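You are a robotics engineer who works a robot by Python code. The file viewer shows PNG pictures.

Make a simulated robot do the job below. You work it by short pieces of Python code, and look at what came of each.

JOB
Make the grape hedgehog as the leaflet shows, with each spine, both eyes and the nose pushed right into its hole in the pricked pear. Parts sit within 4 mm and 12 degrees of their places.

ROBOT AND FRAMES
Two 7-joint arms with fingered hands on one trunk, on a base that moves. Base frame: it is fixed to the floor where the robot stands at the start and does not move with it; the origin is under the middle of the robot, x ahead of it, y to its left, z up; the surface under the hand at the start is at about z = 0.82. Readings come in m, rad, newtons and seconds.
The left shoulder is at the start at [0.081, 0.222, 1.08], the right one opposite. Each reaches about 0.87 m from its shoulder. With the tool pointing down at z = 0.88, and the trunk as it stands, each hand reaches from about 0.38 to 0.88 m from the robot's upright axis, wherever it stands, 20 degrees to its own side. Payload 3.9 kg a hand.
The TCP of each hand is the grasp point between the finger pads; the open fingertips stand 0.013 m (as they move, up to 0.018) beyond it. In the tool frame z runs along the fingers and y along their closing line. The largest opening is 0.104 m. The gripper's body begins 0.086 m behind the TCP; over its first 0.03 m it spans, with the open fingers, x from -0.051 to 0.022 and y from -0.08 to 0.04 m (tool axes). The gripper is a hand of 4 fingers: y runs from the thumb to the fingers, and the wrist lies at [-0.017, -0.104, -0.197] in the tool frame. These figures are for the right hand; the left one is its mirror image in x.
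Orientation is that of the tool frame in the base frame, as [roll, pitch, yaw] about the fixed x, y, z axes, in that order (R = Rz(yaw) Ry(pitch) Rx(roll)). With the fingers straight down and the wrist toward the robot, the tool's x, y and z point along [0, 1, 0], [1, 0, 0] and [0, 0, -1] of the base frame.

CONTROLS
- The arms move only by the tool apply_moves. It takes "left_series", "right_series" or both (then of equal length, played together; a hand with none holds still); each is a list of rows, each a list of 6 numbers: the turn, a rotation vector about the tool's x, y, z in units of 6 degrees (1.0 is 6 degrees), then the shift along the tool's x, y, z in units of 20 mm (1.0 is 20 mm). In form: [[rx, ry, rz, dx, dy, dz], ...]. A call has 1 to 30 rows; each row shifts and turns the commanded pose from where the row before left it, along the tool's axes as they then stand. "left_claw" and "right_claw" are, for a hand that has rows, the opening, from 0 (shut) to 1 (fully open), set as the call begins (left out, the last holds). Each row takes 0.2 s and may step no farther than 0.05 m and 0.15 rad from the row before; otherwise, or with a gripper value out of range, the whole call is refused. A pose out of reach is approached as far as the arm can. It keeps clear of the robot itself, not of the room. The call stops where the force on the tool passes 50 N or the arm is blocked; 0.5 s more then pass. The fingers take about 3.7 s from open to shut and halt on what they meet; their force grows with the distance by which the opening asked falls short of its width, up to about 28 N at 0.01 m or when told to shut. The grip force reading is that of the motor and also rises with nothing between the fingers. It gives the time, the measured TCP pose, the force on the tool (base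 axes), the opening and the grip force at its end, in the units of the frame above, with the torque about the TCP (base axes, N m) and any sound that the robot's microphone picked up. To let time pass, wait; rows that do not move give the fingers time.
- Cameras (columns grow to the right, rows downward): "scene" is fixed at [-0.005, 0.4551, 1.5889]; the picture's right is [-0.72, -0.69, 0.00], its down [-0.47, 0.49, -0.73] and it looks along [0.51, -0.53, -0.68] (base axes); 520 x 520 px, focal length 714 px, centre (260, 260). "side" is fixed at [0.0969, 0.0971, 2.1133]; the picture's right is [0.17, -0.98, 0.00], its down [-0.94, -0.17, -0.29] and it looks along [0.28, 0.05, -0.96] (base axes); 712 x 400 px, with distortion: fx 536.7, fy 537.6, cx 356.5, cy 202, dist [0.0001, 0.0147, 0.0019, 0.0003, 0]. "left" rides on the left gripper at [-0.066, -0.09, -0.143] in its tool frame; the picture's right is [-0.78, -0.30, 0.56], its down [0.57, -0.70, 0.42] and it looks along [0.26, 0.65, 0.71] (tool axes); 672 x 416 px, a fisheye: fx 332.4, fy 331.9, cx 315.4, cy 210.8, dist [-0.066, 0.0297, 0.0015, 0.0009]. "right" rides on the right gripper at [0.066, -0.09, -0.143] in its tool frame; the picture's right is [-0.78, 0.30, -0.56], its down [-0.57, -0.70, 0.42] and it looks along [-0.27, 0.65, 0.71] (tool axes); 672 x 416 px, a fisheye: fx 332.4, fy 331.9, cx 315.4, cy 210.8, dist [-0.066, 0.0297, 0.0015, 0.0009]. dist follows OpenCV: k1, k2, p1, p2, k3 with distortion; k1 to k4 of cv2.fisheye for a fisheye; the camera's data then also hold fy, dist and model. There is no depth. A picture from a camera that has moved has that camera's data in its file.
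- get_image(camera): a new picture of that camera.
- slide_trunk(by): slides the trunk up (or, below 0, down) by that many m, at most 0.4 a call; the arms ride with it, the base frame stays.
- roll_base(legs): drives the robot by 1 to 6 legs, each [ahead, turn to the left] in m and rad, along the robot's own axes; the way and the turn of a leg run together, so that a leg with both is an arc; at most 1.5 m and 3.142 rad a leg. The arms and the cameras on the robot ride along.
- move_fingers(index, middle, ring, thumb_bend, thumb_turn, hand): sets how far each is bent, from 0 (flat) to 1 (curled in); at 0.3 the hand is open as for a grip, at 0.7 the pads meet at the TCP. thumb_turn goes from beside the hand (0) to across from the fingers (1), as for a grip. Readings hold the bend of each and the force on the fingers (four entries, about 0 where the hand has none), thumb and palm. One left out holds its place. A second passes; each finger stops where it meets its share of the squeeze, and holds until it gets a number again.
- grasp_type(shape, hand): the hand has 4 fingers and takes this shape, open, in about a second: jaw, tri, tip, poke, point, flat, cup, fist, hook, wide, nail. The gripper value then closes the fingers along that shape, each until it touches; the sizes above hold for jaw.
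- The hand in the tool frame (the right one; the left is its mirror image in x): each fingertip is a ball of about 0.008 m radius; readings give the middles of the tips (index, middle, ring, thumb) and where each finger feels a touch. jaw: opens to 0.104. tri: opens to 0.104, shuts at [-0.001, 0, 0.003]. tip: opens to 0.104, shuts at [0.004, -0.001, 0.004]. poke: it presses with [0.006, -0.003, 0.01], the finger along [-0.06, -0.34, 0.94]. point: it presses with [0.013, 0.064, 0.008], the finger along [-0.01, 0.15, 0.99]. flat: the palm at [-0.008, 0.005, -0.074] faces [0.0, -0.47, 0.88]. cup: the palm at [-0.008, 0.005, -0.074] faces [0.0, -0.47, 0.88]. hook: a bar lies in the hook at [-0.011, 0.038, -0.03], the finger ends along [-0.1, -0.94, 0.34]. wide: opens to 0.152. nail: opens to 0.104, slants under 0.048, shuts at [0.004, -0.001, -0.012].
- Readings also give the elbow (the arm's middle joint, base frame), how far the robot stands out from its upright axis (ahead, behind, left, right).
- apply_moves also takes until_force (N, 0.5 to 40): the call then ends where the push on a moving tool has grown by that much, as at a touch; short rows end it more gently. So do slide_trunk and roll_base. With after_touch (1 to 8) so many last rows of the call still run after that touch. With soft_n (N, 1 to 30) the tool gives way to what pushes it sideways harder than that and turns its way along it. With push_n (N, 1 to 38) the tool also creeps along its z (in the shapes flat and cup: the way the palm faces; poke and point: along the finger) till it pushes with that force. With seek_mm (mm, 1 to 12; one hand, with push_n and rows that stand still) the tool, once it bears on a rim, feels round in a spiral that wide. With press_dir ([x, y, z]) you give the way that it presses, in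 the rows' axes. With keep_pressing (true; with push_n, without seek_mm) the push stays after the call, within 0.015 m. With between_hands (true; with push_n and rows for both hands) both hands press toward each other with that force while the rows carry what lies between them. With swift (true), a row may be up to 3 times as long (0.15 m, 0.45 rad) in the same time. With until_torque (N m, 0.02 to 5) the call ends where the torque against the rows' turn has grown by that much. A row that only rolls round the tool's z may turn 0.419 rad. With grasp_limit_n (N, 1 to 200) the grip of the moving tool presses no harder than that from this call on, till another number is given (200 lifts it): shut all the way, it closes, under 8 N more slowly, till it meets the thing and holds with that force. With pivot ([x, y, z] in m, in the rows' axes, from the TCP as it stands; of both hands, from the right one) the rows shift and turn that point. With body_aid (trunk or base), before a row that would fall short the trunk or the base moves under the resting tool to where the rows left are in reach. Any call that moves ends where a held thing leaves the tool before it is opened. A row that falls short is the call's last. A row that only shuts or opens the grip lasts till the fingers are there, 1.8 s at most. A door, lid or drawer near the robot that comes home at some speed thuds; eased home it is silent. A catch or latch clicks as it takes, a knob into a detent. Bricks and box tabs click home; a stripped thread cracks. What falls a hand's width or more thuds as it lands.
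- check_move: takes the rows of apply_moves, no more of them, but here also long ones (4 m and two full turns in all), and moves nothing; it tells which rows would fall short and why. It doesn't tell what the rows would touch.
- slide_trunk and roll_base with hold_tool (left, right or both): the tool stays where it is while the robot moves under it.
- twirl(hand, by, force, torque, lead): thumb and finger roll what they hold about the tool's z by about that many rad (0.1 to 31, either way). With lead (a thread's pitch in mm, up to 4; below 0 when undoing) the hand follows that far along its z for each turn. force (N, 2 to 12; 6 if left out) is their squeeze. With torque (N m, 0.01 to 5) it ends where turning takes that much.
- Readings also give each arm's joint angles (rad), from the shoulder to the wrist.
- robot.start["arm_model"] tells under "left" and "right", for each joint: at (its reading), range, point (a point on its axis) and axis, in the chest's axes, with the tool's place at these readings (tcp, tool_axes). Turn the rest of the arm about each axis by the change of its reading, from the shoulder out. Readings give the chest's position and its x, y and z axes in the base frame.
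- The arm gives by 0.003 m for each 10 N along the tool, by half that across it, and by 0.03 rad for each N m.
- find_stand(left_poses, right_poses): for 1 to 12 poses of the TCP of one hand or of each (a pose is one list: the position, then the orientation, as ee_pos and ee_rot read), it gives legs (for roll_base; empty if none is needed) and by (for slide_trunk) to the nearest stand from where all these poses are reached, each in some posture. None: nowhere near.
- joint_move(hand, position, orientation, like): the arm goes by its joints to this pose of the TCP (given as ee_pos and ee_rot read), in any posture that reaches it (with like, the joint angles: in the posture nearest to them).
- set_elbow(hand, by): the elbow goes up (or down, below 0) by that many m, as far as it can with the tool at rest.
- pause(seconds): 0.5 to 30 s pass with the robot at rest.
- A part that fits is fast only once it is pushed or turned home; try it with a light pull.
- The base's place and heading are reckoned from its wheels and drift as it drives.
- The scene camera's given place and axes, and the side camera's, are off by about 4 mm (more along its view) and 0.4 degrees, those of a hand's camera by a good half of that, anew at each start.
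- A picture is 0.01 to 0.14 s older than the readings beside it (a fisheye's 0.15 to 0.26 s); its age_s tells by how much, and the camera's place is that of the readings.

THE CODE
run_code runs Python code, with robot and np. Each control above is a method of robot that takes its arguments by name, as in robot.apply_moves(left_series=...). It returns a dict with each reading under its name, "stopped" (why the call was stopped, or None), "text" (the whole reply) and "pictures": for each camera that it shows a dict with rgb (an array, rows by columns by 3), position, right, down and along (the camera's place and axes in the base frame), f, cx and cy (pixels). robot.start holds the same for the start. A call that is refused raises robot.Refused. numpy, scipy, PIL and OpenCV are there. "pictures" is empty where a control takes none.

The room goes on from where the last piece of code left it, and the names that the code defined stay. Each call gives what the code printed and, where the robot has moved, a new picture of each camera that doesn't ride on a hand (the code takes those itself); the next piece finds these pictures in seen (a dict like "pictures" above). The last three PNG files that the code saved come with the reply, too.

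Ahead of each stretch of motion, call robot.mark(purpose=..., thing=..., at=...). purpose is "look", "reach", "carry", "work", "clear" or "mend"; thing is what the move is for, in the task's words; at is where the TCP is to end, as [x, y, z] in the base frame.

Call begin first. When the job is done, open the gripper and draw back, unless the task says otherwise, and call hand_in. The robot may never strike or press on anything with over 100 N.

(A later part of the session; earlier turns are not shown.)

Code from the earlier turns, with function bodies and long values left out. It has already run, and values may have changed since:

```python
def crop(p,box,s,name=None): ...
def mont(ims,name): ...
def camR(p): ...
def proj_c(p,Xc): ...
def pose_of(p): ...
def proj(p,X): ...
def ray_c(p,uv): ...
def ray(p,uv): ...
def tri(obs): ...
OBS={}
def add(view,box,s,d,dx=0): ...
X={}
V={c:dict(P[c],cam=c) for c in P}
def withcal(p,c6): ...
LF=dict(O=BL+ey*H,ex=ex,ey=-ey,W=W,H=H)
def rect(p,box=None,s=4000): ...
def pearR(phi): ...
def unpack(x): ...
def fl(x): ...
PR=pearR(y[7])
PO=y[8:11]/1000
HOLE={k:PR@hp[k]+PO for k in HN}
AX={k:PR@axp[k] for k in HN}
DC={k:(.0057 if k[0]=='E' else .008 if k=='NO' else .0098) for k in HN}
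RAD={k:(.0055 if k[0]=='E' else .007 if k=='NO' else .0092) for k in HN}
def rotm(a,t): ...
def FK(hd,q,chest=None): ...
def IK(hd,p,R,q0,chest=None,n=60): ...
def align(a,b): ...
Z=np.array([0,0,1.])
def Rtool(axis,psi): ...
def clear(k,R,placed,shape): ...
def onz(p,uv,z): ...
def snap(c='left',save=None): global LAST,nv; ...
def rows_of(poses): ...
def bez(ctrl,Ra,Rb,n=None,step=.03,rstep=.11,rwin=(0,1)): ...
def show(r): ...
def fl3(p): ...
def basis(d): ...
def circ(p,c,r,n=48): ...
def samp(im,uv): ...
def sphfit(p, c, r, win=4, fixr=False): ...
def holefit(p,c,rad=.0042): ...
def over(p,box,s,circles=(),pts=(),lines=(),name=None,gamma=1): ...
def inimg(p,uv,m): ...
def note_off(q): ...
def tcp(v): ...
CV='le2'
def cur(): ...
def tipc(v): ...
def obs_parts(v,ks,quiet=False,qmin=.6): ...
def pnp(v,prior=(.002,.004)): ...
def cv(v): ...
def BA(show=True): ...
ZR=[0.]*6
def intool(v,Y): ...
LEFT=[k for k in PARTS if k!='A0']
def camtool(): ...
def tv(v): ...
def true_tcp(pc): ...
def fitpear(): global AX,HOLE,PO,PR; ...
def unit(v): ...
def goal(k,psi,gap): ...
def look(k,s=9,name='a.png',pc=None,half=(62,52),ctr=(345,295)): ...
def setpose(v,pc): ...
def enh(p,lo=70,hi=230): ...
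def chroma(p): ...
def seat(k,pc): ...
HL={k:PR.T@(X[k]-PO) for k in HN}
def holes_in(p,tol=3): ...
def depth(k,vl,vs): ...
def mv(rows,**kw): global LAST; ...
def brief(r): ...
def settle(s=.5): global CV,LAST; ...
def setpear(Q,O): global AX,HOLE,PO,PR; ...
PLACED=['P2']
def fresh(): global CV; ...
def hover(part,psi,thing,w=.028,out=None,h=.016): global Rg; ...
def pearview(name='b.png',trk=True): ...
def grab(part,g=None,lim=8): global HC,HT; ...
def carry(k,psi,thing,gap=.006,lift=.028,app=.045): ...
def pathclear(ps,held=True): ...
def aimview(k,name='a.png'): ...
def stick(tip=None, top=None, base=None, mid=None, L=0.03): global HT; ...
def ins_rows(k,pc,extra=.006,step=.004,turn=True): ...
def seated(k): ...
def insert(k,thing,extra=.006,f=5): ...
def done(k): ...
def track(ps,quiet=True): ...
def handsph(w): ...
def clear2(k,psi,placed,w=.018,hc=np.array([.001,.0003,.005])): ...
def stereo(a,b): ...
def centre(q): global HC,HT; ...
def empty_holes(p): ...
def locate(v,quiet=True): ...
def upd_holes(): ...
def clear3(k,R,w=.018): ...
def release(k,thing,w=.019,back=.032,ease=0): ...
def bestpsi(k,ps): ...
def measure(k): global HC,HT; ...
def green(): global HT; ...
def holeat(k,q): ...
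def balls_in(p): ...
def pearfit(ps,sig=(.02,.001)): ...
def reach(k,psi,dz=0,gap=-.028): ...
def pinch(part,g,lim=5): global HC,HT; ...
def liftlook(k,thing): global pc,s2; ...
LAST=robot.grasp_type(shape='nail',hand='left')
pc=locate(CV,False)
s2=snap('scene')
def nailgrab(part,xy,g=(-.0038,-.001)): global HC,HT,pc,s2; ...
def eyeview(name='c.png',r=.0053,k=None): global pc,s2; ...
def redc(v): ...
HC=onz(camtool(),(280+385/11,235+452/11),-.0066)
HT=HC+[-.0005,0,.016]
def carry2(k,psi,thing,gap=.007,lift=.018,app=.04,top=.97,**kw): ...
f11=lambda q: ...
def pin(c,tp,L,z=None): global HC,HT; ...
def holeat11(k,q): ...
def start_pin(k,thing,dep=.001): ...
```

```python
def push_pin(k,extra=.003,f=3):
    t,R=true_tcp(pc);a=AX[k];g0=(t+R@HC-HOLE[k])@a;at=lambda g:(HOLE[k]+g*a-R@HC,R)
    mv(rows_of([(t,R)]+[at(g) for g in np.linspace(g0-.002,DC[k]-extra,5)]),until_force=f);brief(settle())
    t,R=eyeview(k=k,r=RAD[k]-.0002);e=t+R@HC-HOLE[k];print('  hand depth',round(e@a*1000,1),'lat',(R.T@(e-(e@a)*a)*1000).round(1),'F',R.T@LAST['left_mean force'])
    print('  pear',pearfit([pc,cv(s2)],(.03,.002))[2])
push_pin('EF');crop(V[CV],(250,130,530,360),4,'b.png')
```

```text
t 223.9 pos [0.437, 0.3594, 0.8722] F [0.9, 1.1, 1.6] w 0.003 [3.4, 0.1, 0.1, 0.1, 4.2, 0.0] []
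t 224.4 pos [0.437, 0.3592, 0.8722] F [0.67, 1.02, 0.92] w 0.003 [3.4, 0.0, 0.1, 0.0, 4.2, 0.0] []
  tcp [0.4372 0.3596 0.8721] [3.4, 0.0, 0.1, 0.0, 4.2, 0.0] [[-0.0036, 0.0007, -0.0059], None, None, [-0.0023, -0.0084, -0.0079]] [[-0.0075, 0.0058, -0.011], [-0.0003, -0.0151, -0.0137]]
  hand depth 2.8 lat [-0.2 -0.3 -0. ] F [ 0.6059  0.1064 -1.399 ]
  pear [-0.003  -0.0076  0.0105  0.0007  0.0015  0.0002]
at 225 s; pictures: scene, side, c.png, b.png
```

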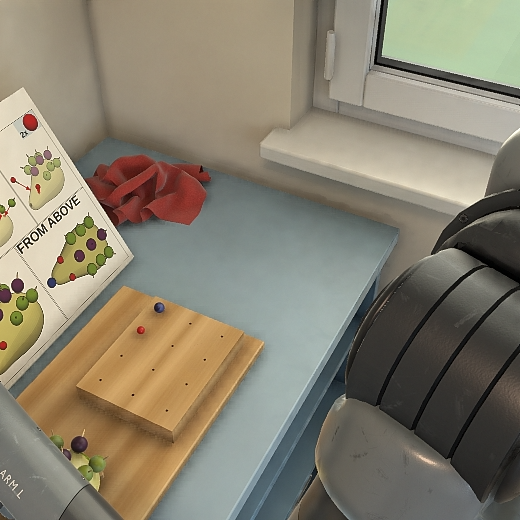

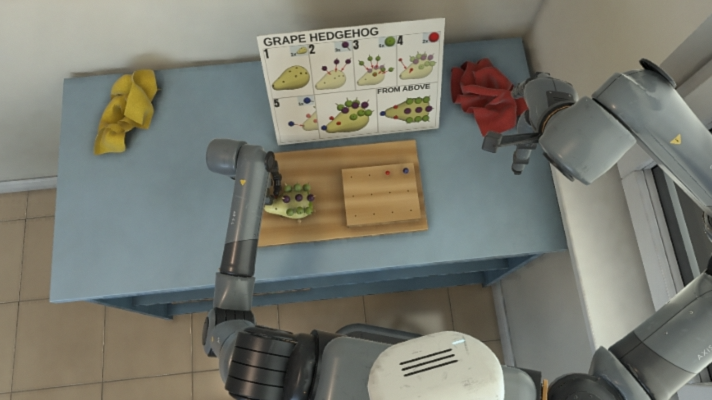

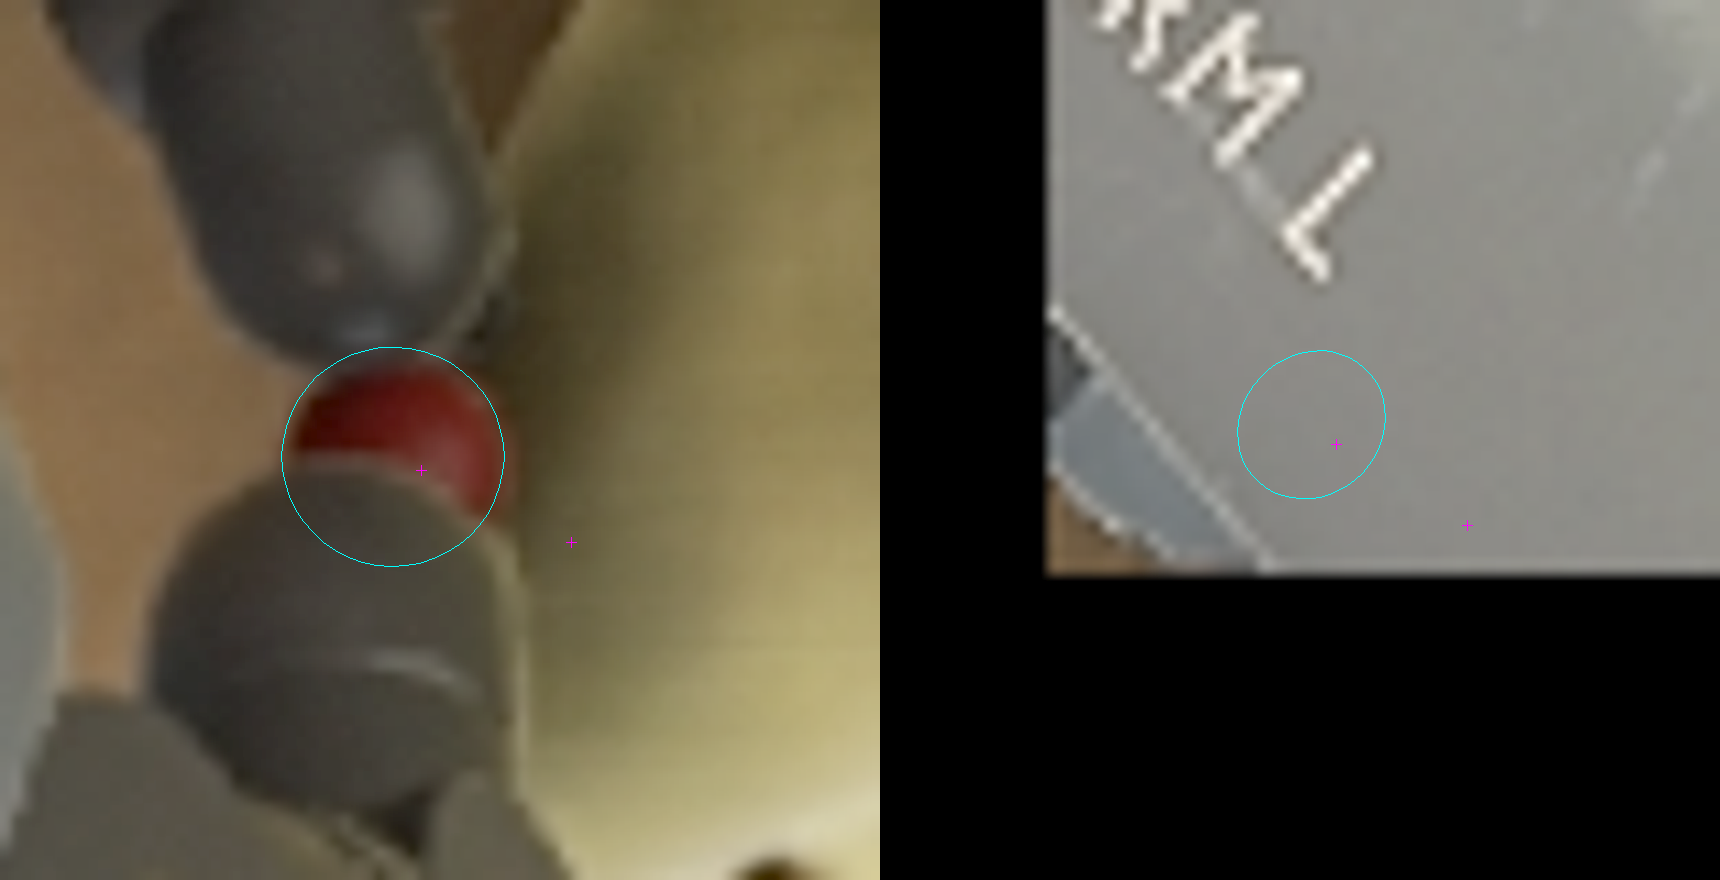

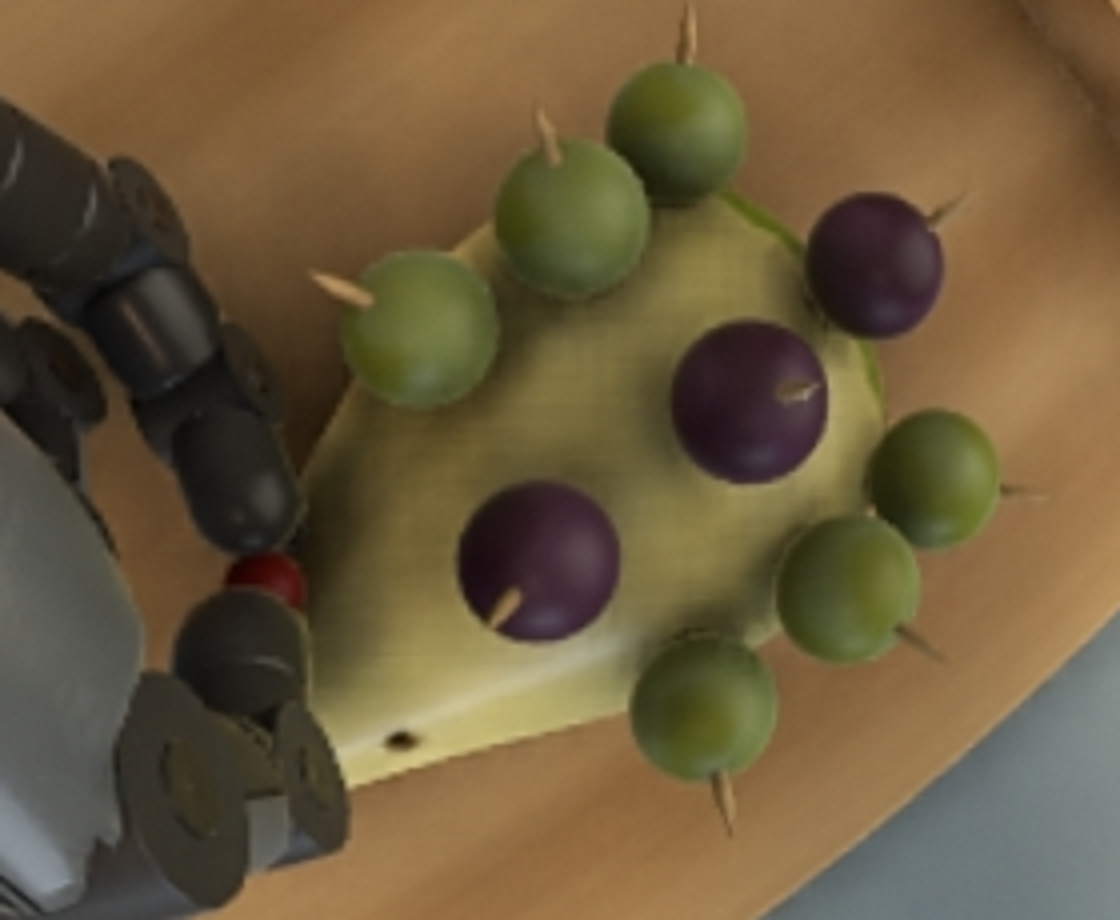

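```python
done('EF');release('EF','eye',w=.022,back=.03)
G=np.array([-.0036,-.0028,-.0093]);hover('A2',5,'eye',w=.022,h=.018);pearview();upd_holes();print(LAST['left_fingertips'])
HC=np.array([-.0024,-.003,-.0066]);HT=HC+[0,0,.0155]
for p_ in(-20,-10,0,10,20): print(p_,reach('EN',p_,0,-.012))
```

```text
t 225.6 pos [0.436, 0.3595, 0.8728] F [0.39, 0.15, 0.23] w 0.0203 [0.1, 0.0, 0.0, 0.0, 0.0, 0.1] []
t 226.7 pos [0.4523, 0.3722, 0.8954] F [-0.2, 0.0, 0.1] w 0.0224 [0.0, 0.0, 0.1, 0.1, 0.1, 0.0] []
t 230.8 pos [0.5567, 0.1043, 0.876] F [-0.5, -0.2, -0.4] w 0.0224 [0.0, 0.1, 0.1, 0.0, 0.0, 0.0] []
  locate le138 ['A2', 'A3', 'hB1', 'hB2', 'hB3'] [-0.0005 -0.0002  0.0025 -0.0002 -0.0004 -0.001 ] 0.2
  to go [ 0.0009 -0.0014  0.018 ]
  pear [-0.     -0.0001  0.0253  0.0001  0.0016 -0.    ] [[], ['EN'], [], ['P2', 'P1', 'P3', 'F2', 'F3', 'F1', 'N2', 'N3', 'N1'], ['P2', 'P1', 'P3', 'EF'], []]
[[-0.0088, 0.0181, -0.0109], [0.0108, -0.004, -0.0465], [0.0299, -0.0069, -0.054], [-0.0011, -0.0196, -0.012]]
-20 every row is in reach
-10 every row is in reach
0 every row is in reach
10 every row is in reach
20 every row is in reach
at 231 s; pictures: scene, side, b.png
```

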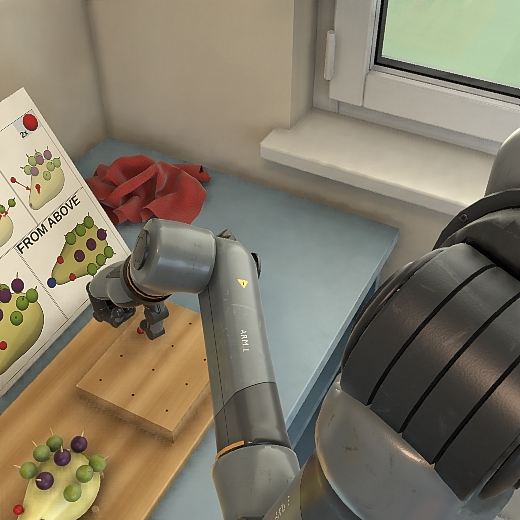

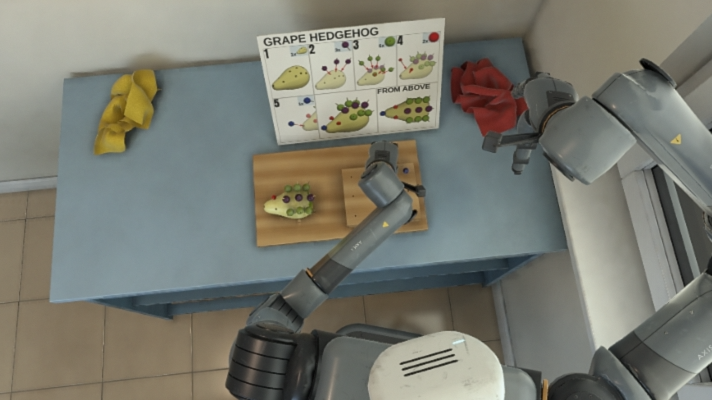

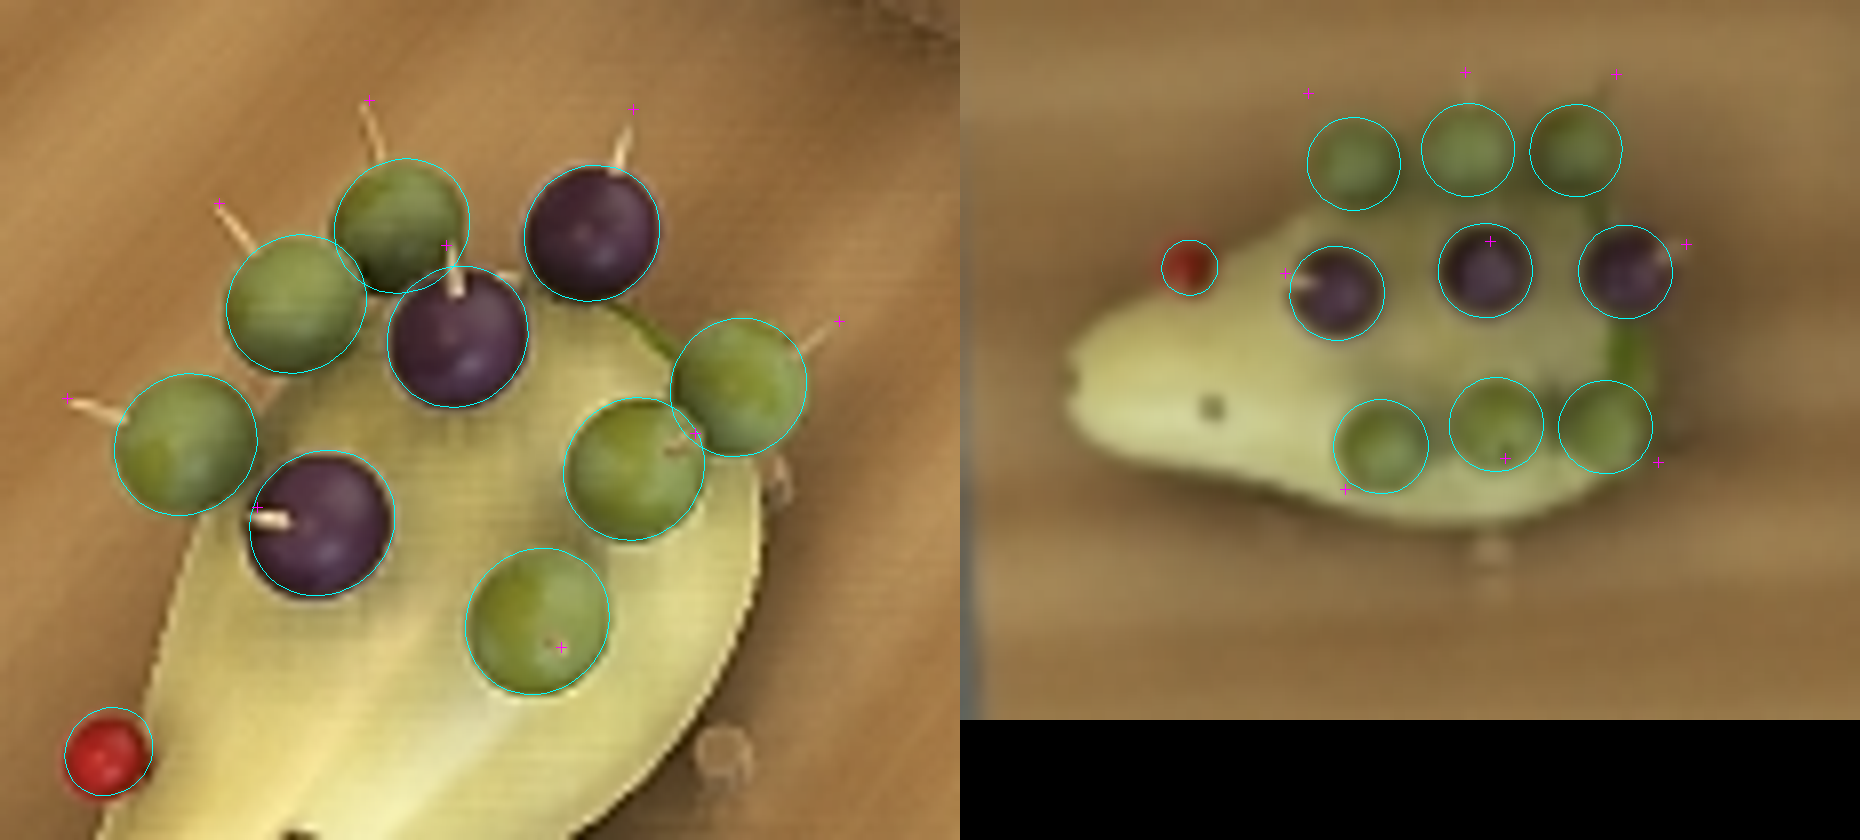

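```python
def nailgrab(part,g):
    t,R=true_tcp(cv(CV));e=R.T@(X[part]-t)-g;X['h'+part]=np.r_[X[part][:2],.8608]
    mv([[0,0,0]+list(e*np.array(s)/.02) for s in([.5,.5,.3],[.5,.5,.35],[0,0,.25],[0,0,.1])])
    mv([ZR]*2,push_n=3);print(LAST.get('left_touch'))
    mv([ZR]*5,left_claw=0,grasp_limit_n=5,push_n=3);LEFT.remove(part);print(LAST.get('left_touch'),np.array(LAST['left_fingertips'])[[0,3]].tolist())
    F=R.T@np.array(LAST['left_mean force']);s=np.clip(F[:2]*.0006,-.002,.002)*(np.abs(F[:2])>.6)
    robot.mark(purpose='carry',thing='eye',at=fl3(HOLE['EN']))
    mv([[0,0,0,s[0]/.02,s[1]/.02,-.001/.02]]+[[0,0,0,0,0,-.003/.02]]*3);brief(settle(1))
nailgrab('A2',np.array([-.0036,-.0025,-.0075]));t,R=eyeview();print(R.T@(X['hA2']-t),redc(CV))
```

```text
t 232.3 pos [0.5527, 0.1059, 0.8593] F [0.2, -0.8, 0.1] w 0.0224 [0.0, 0.0, 0.1, 0.0, 0.0, 0.0] []
t 233.1 pos [0.5544, 0.1053, 0.8582] F [0.07, -0.07, 0.22] w 0.0224 [0.0, 0.0, 0.1, 0.0, 0.0, 0.1] []
None
t 235.8 pos [0.554, 0.1061, 0.8554] F [0.56, -0.26, 2.6] w 0.0048 [5.3, 0.1, 0.0, 0.1, 4.6, 0.1] []
[[-0.0058, 0.0014, -0.0104], None, None, [-0.0022, -0.0084, -0.0107]] [[-0.0085, 0.0068, -0.0121], [0.0005, -0.0132, -0.0133]]
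t 236.9 pos [0.5552, 0.105, 0.8629] F [-0.6, -0.4, 0.3] w 0.0044 [3.9, 0.0, 0.0, 0.0, 3.7, 0.1] []
t 237.9 pos [0.5553, 0.1049, 0.8629] F [0.25, -0.2, 0.18] w 0.0044 [4.0, 0.0, 0.1, 0.1, 3.7, 0.1] []
  tcp [0.5555 0.1055 0.8634] [4.0, 0.0, 0.1, 0.1, 3.7, 0.1] [[-0.0046, 0.0017, -0.0102], None, None, [-0.0022, -0.0078, -0.0112]] [[-0.0085, 0.0068, -0.0121], [0.0005, -0.0132, -0.0133]]
[-0.0036 -0.0025  0.0026] (array([314.0121, 270.9696]), 194)
at 238 s; pictures: scene, side, c.png
```

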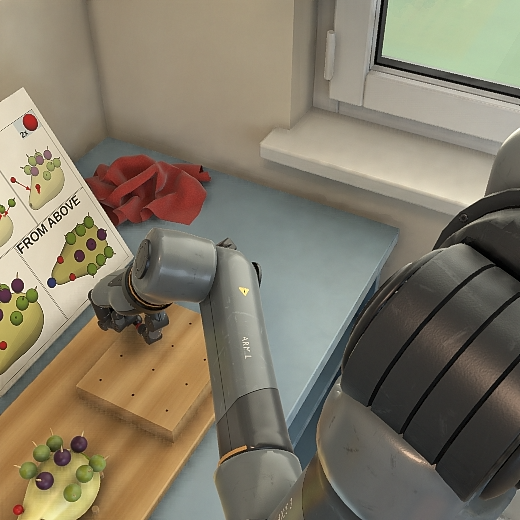

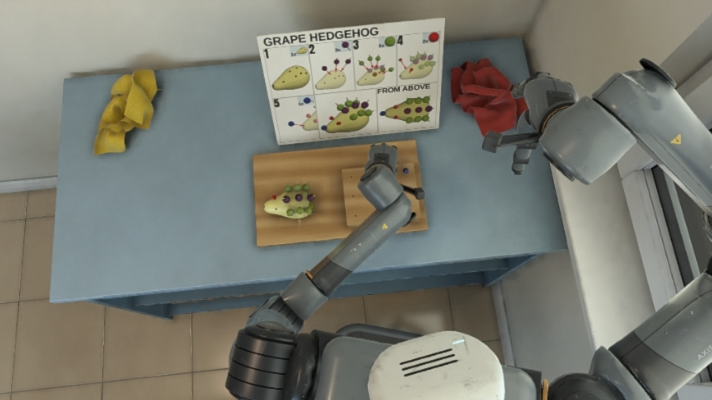

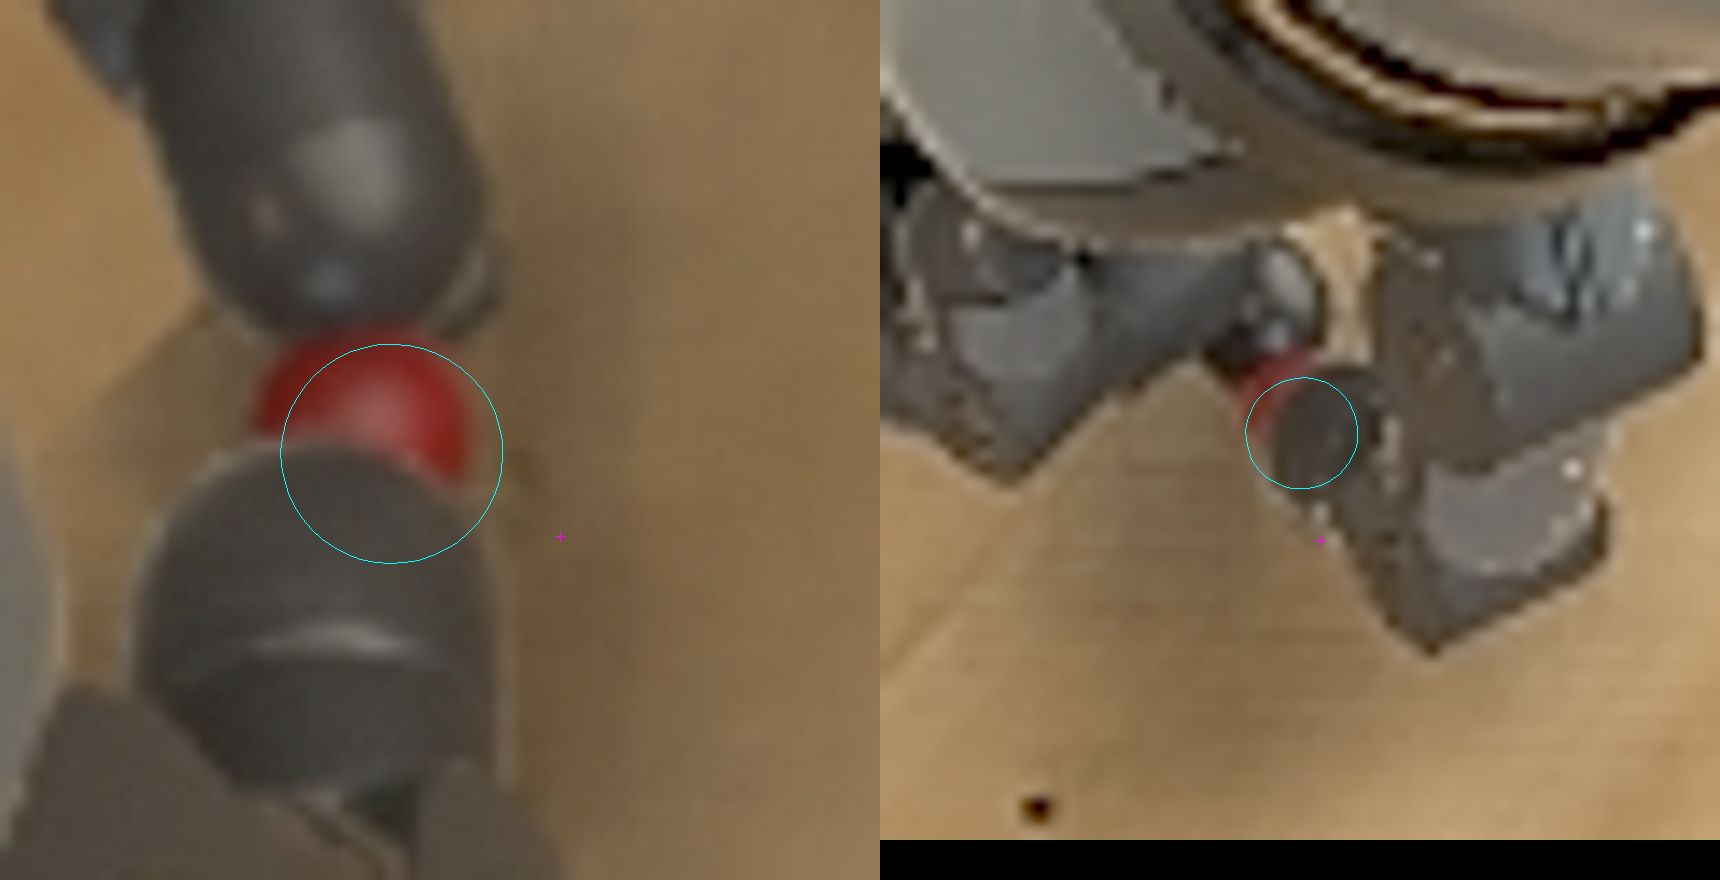

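```python
HC=onz(camtool(),f11((362,432)),-.0094);HT=HC+[-.0007,0,.0155];print(HC)
carry2('EN',10,'eye',top=.96,grasp_limit_n=4);t,R=eyeview(k='EN');track([pc,cv(s2),cv(snap('side'))],False);t,R=eyeview(k='EN');ins_rows('EN',pc);print(redc(CV),list(OBS[CV]),LAST['left_joint angles'])
mont([over(pc,(303,257,348,297),20,gamma=.8),crop(V[CV],(270,190,520,390),4)],'b.png')
```

```text
[-0.0027 -0.0028 -0.0094]
  rows 27 clear 0.009998582007293186
t 243.6 pos [0.4024, 0.3509, 0.8896] F [-0.5, 0.9, 0.1] w 0.0044 [3.8, 0.1, 0.0, 0.0, 3.8, 0.1] []
  tcp [0.4033 0.3518 0.8898] [3.7, 0.0, 0.0, 0.0, 3.9, 0.0] [[-0.0048, 0.0017, -0.0099], None, None, [-0.0016, -0.008, -0.0117]] [[-0.0085, 0.0068, -0.0121], [0.0005, -0.0132, -0.0133]]
  pear [-0.0001 -0.0002  0.0283  0.0001  0.0014 -0.    ] [['EN'], [], [], ['P2', 'P1', 'P3', 'N2', 'N3', 'N1'], ['P2', 'P3', 'F2', 'F3', 'F1', 'N2', 'N3'], ['P2', 'P1', 'P3']]
  tcp [0.4033 0.3518 0.8898] [3.7, 0.0, 0.0, 0.0, 3.9, 0.0] [[-0.0048, 0.0017, -0.0099], None, None, [-0.0016, -0.008, -0.0117]] [[-0.0085, 0.0068, -0.0121], [0.0005, -0.0132, -0.0133]]
  lat [ 0.0012 -0.0001  0.    ] gap 0.008 angle 0.2
(array([319.707 , 268.6167]), 323) ['A3', 'hA0', 'hB0', 'hB1', 'hB2', 'hC0'] [-0.74, 0.049, 0.017, 1.943, -0.606, 0.119, 0.785]
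at 244 s; pictures: scene, side, c.png, b.png
```

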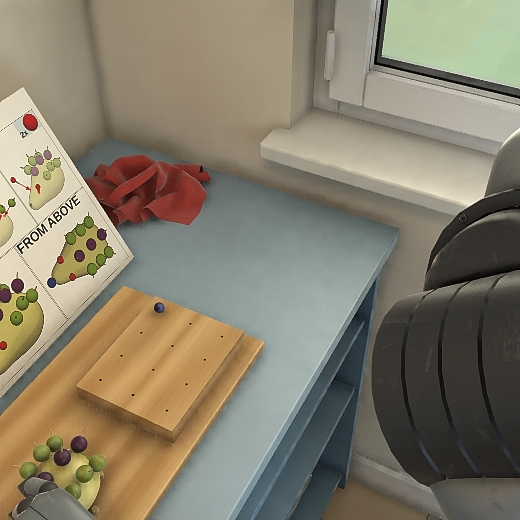

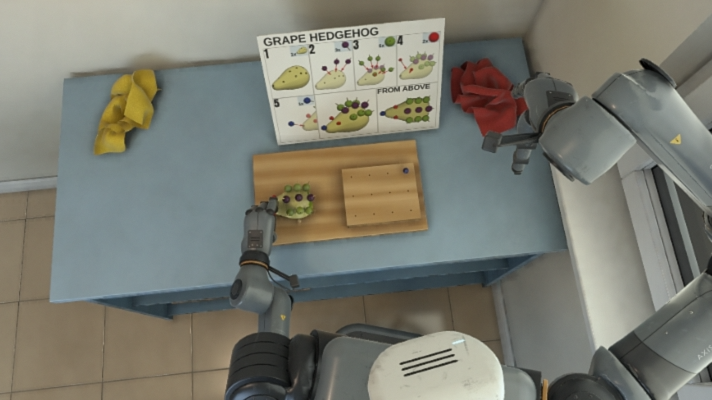

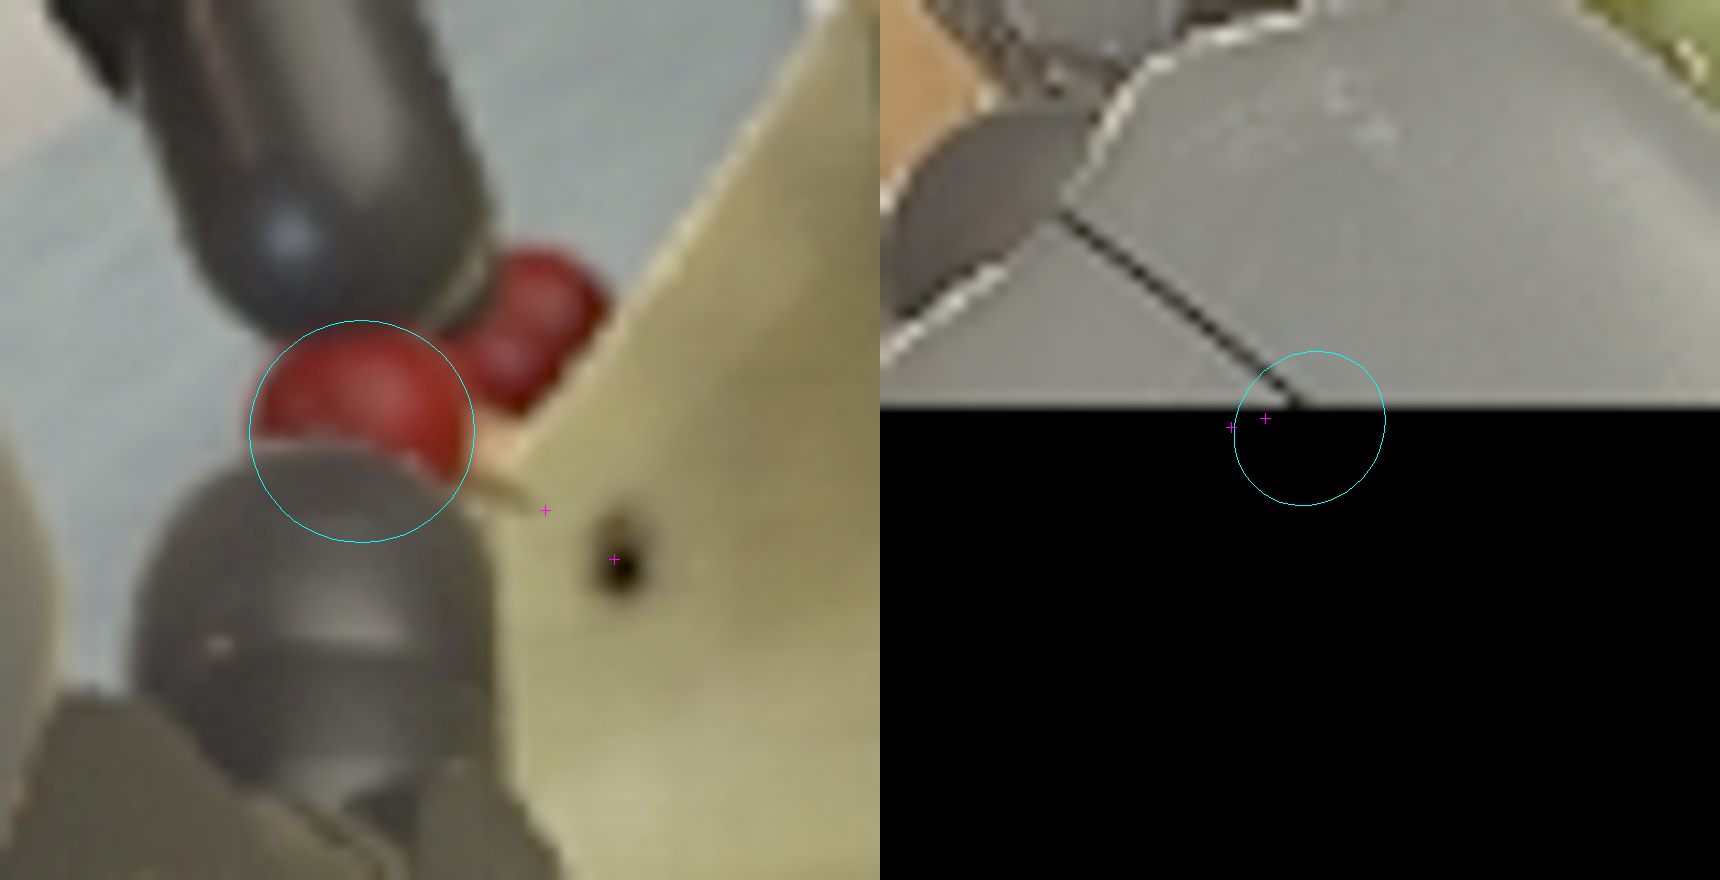

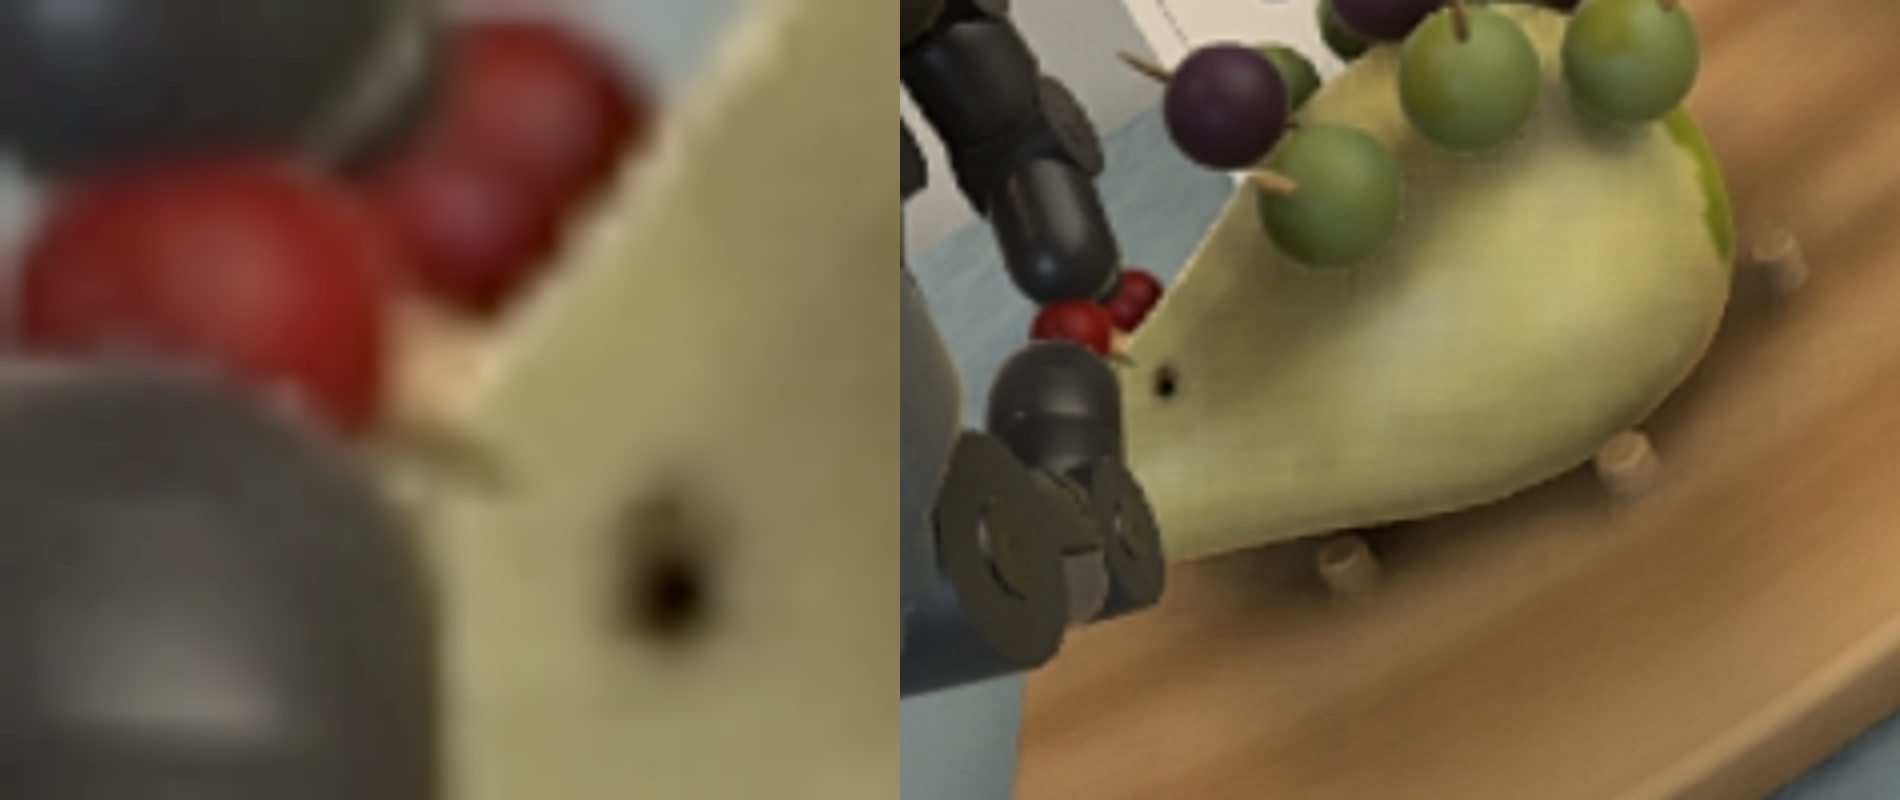

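```python
pin((360,429),(541,514),.0155);start_pin('EN','eye');t,R=eyeview(k='EN');ins_rows('EN',pc)
```

```text
0.0155 [-0.0026 -0.0026 -0.0094] [-0.003  -0.0029  0.0061] [-0.0279 -0.0153  0.9995]
  lat [ 0.0008 -0.      0.    ] gap 0.0081 angle 1.1
t 245.2 pos [0.408, 0.3532, 0.8815] F [0.1, 1.0, 0.2] w 0.0043 [3.4, 0.0, 0.0, 0.0, 3.8, 0.0] []
t 245.7 pos [0.408, 0.3532, 0.8816] F [-0.08, 0.22, -0.25] w 0.0043 [2.9, 0.0, 0.1, 0.1, 3.7, 0.0] []
  tcp [0.4092 0.3528 0.882 ] [2.9, 0.0, 0.1, 0.1, 3.7, 0.0] [[-0.0051, 0.0018, -0.0083], None, None, [-0.0019, -0.0083, -0.0098]] [[-0.0085, 0.0068, -0.0121], [0.0002, -0.014, -0.0126]]
  lat [-0.0002  0.0001 -0.    ] gap -0.0018 angle 0.4
at 246 s; pictures: scene, side, c.png
```

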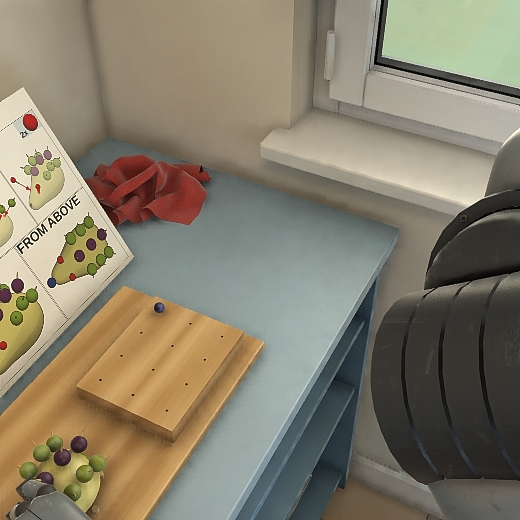

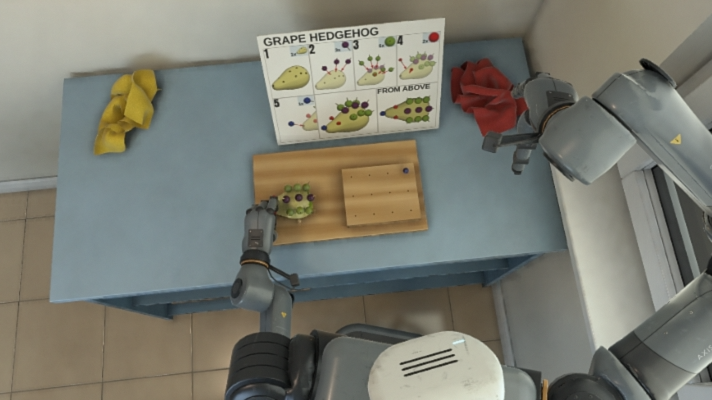

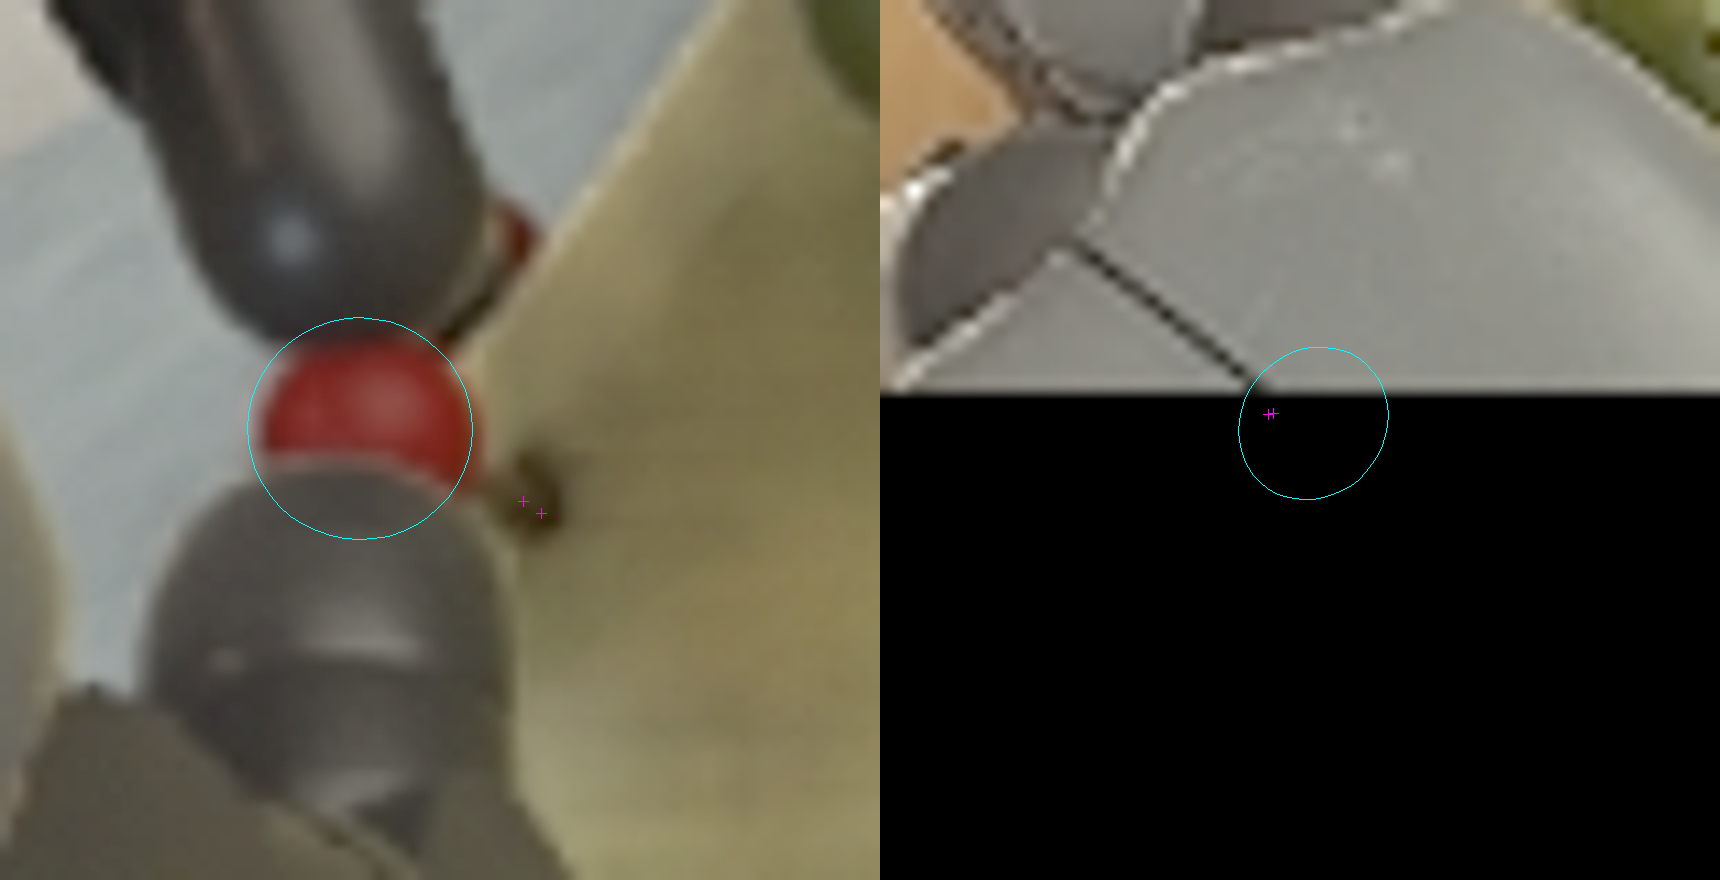

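```python
c=onz(camtool(),f11((372,442)),-.0086);HT=HT+c-HC;HC=c
push_pin('EN')
```

```text
t 247.1 pos [0.4164, 0.3546, 0.8748] F [-0.9, 0.4, 2.2] w 0.0043 [3.4, 0.1, 0.1, 0.0, 3.1, 0.0] []
t 247.6 pos [0.4166, 0.3542, 0.8743] F [-0.67, 0.49, 1.73] w 0.0043 [3.6, 0.0, 0.1, 0.0, 2.9, 0.0] []
  tcp [0.4168 0.3532 0.8751] [3.6, 0.0, 0.1, 0.0, 2.9, 0.0] [[-0.005, 0.0018, -0.0094], None, None, [-0.0012, -0.0073, -0.0096]] [[-0.0085, 0.0068, -0.0121], [-0.0014, -0.0133, -0.0133]]
  hand depth 2.8 lat [0.3 0.8 0. ] F [ 0.4486  0.6982 -1.7301]
  pear [ 0.006  -0.0058  0.0086  0.0013  0.001  -0.0007]
at 248 s; pictures: scene, side, c.png
```

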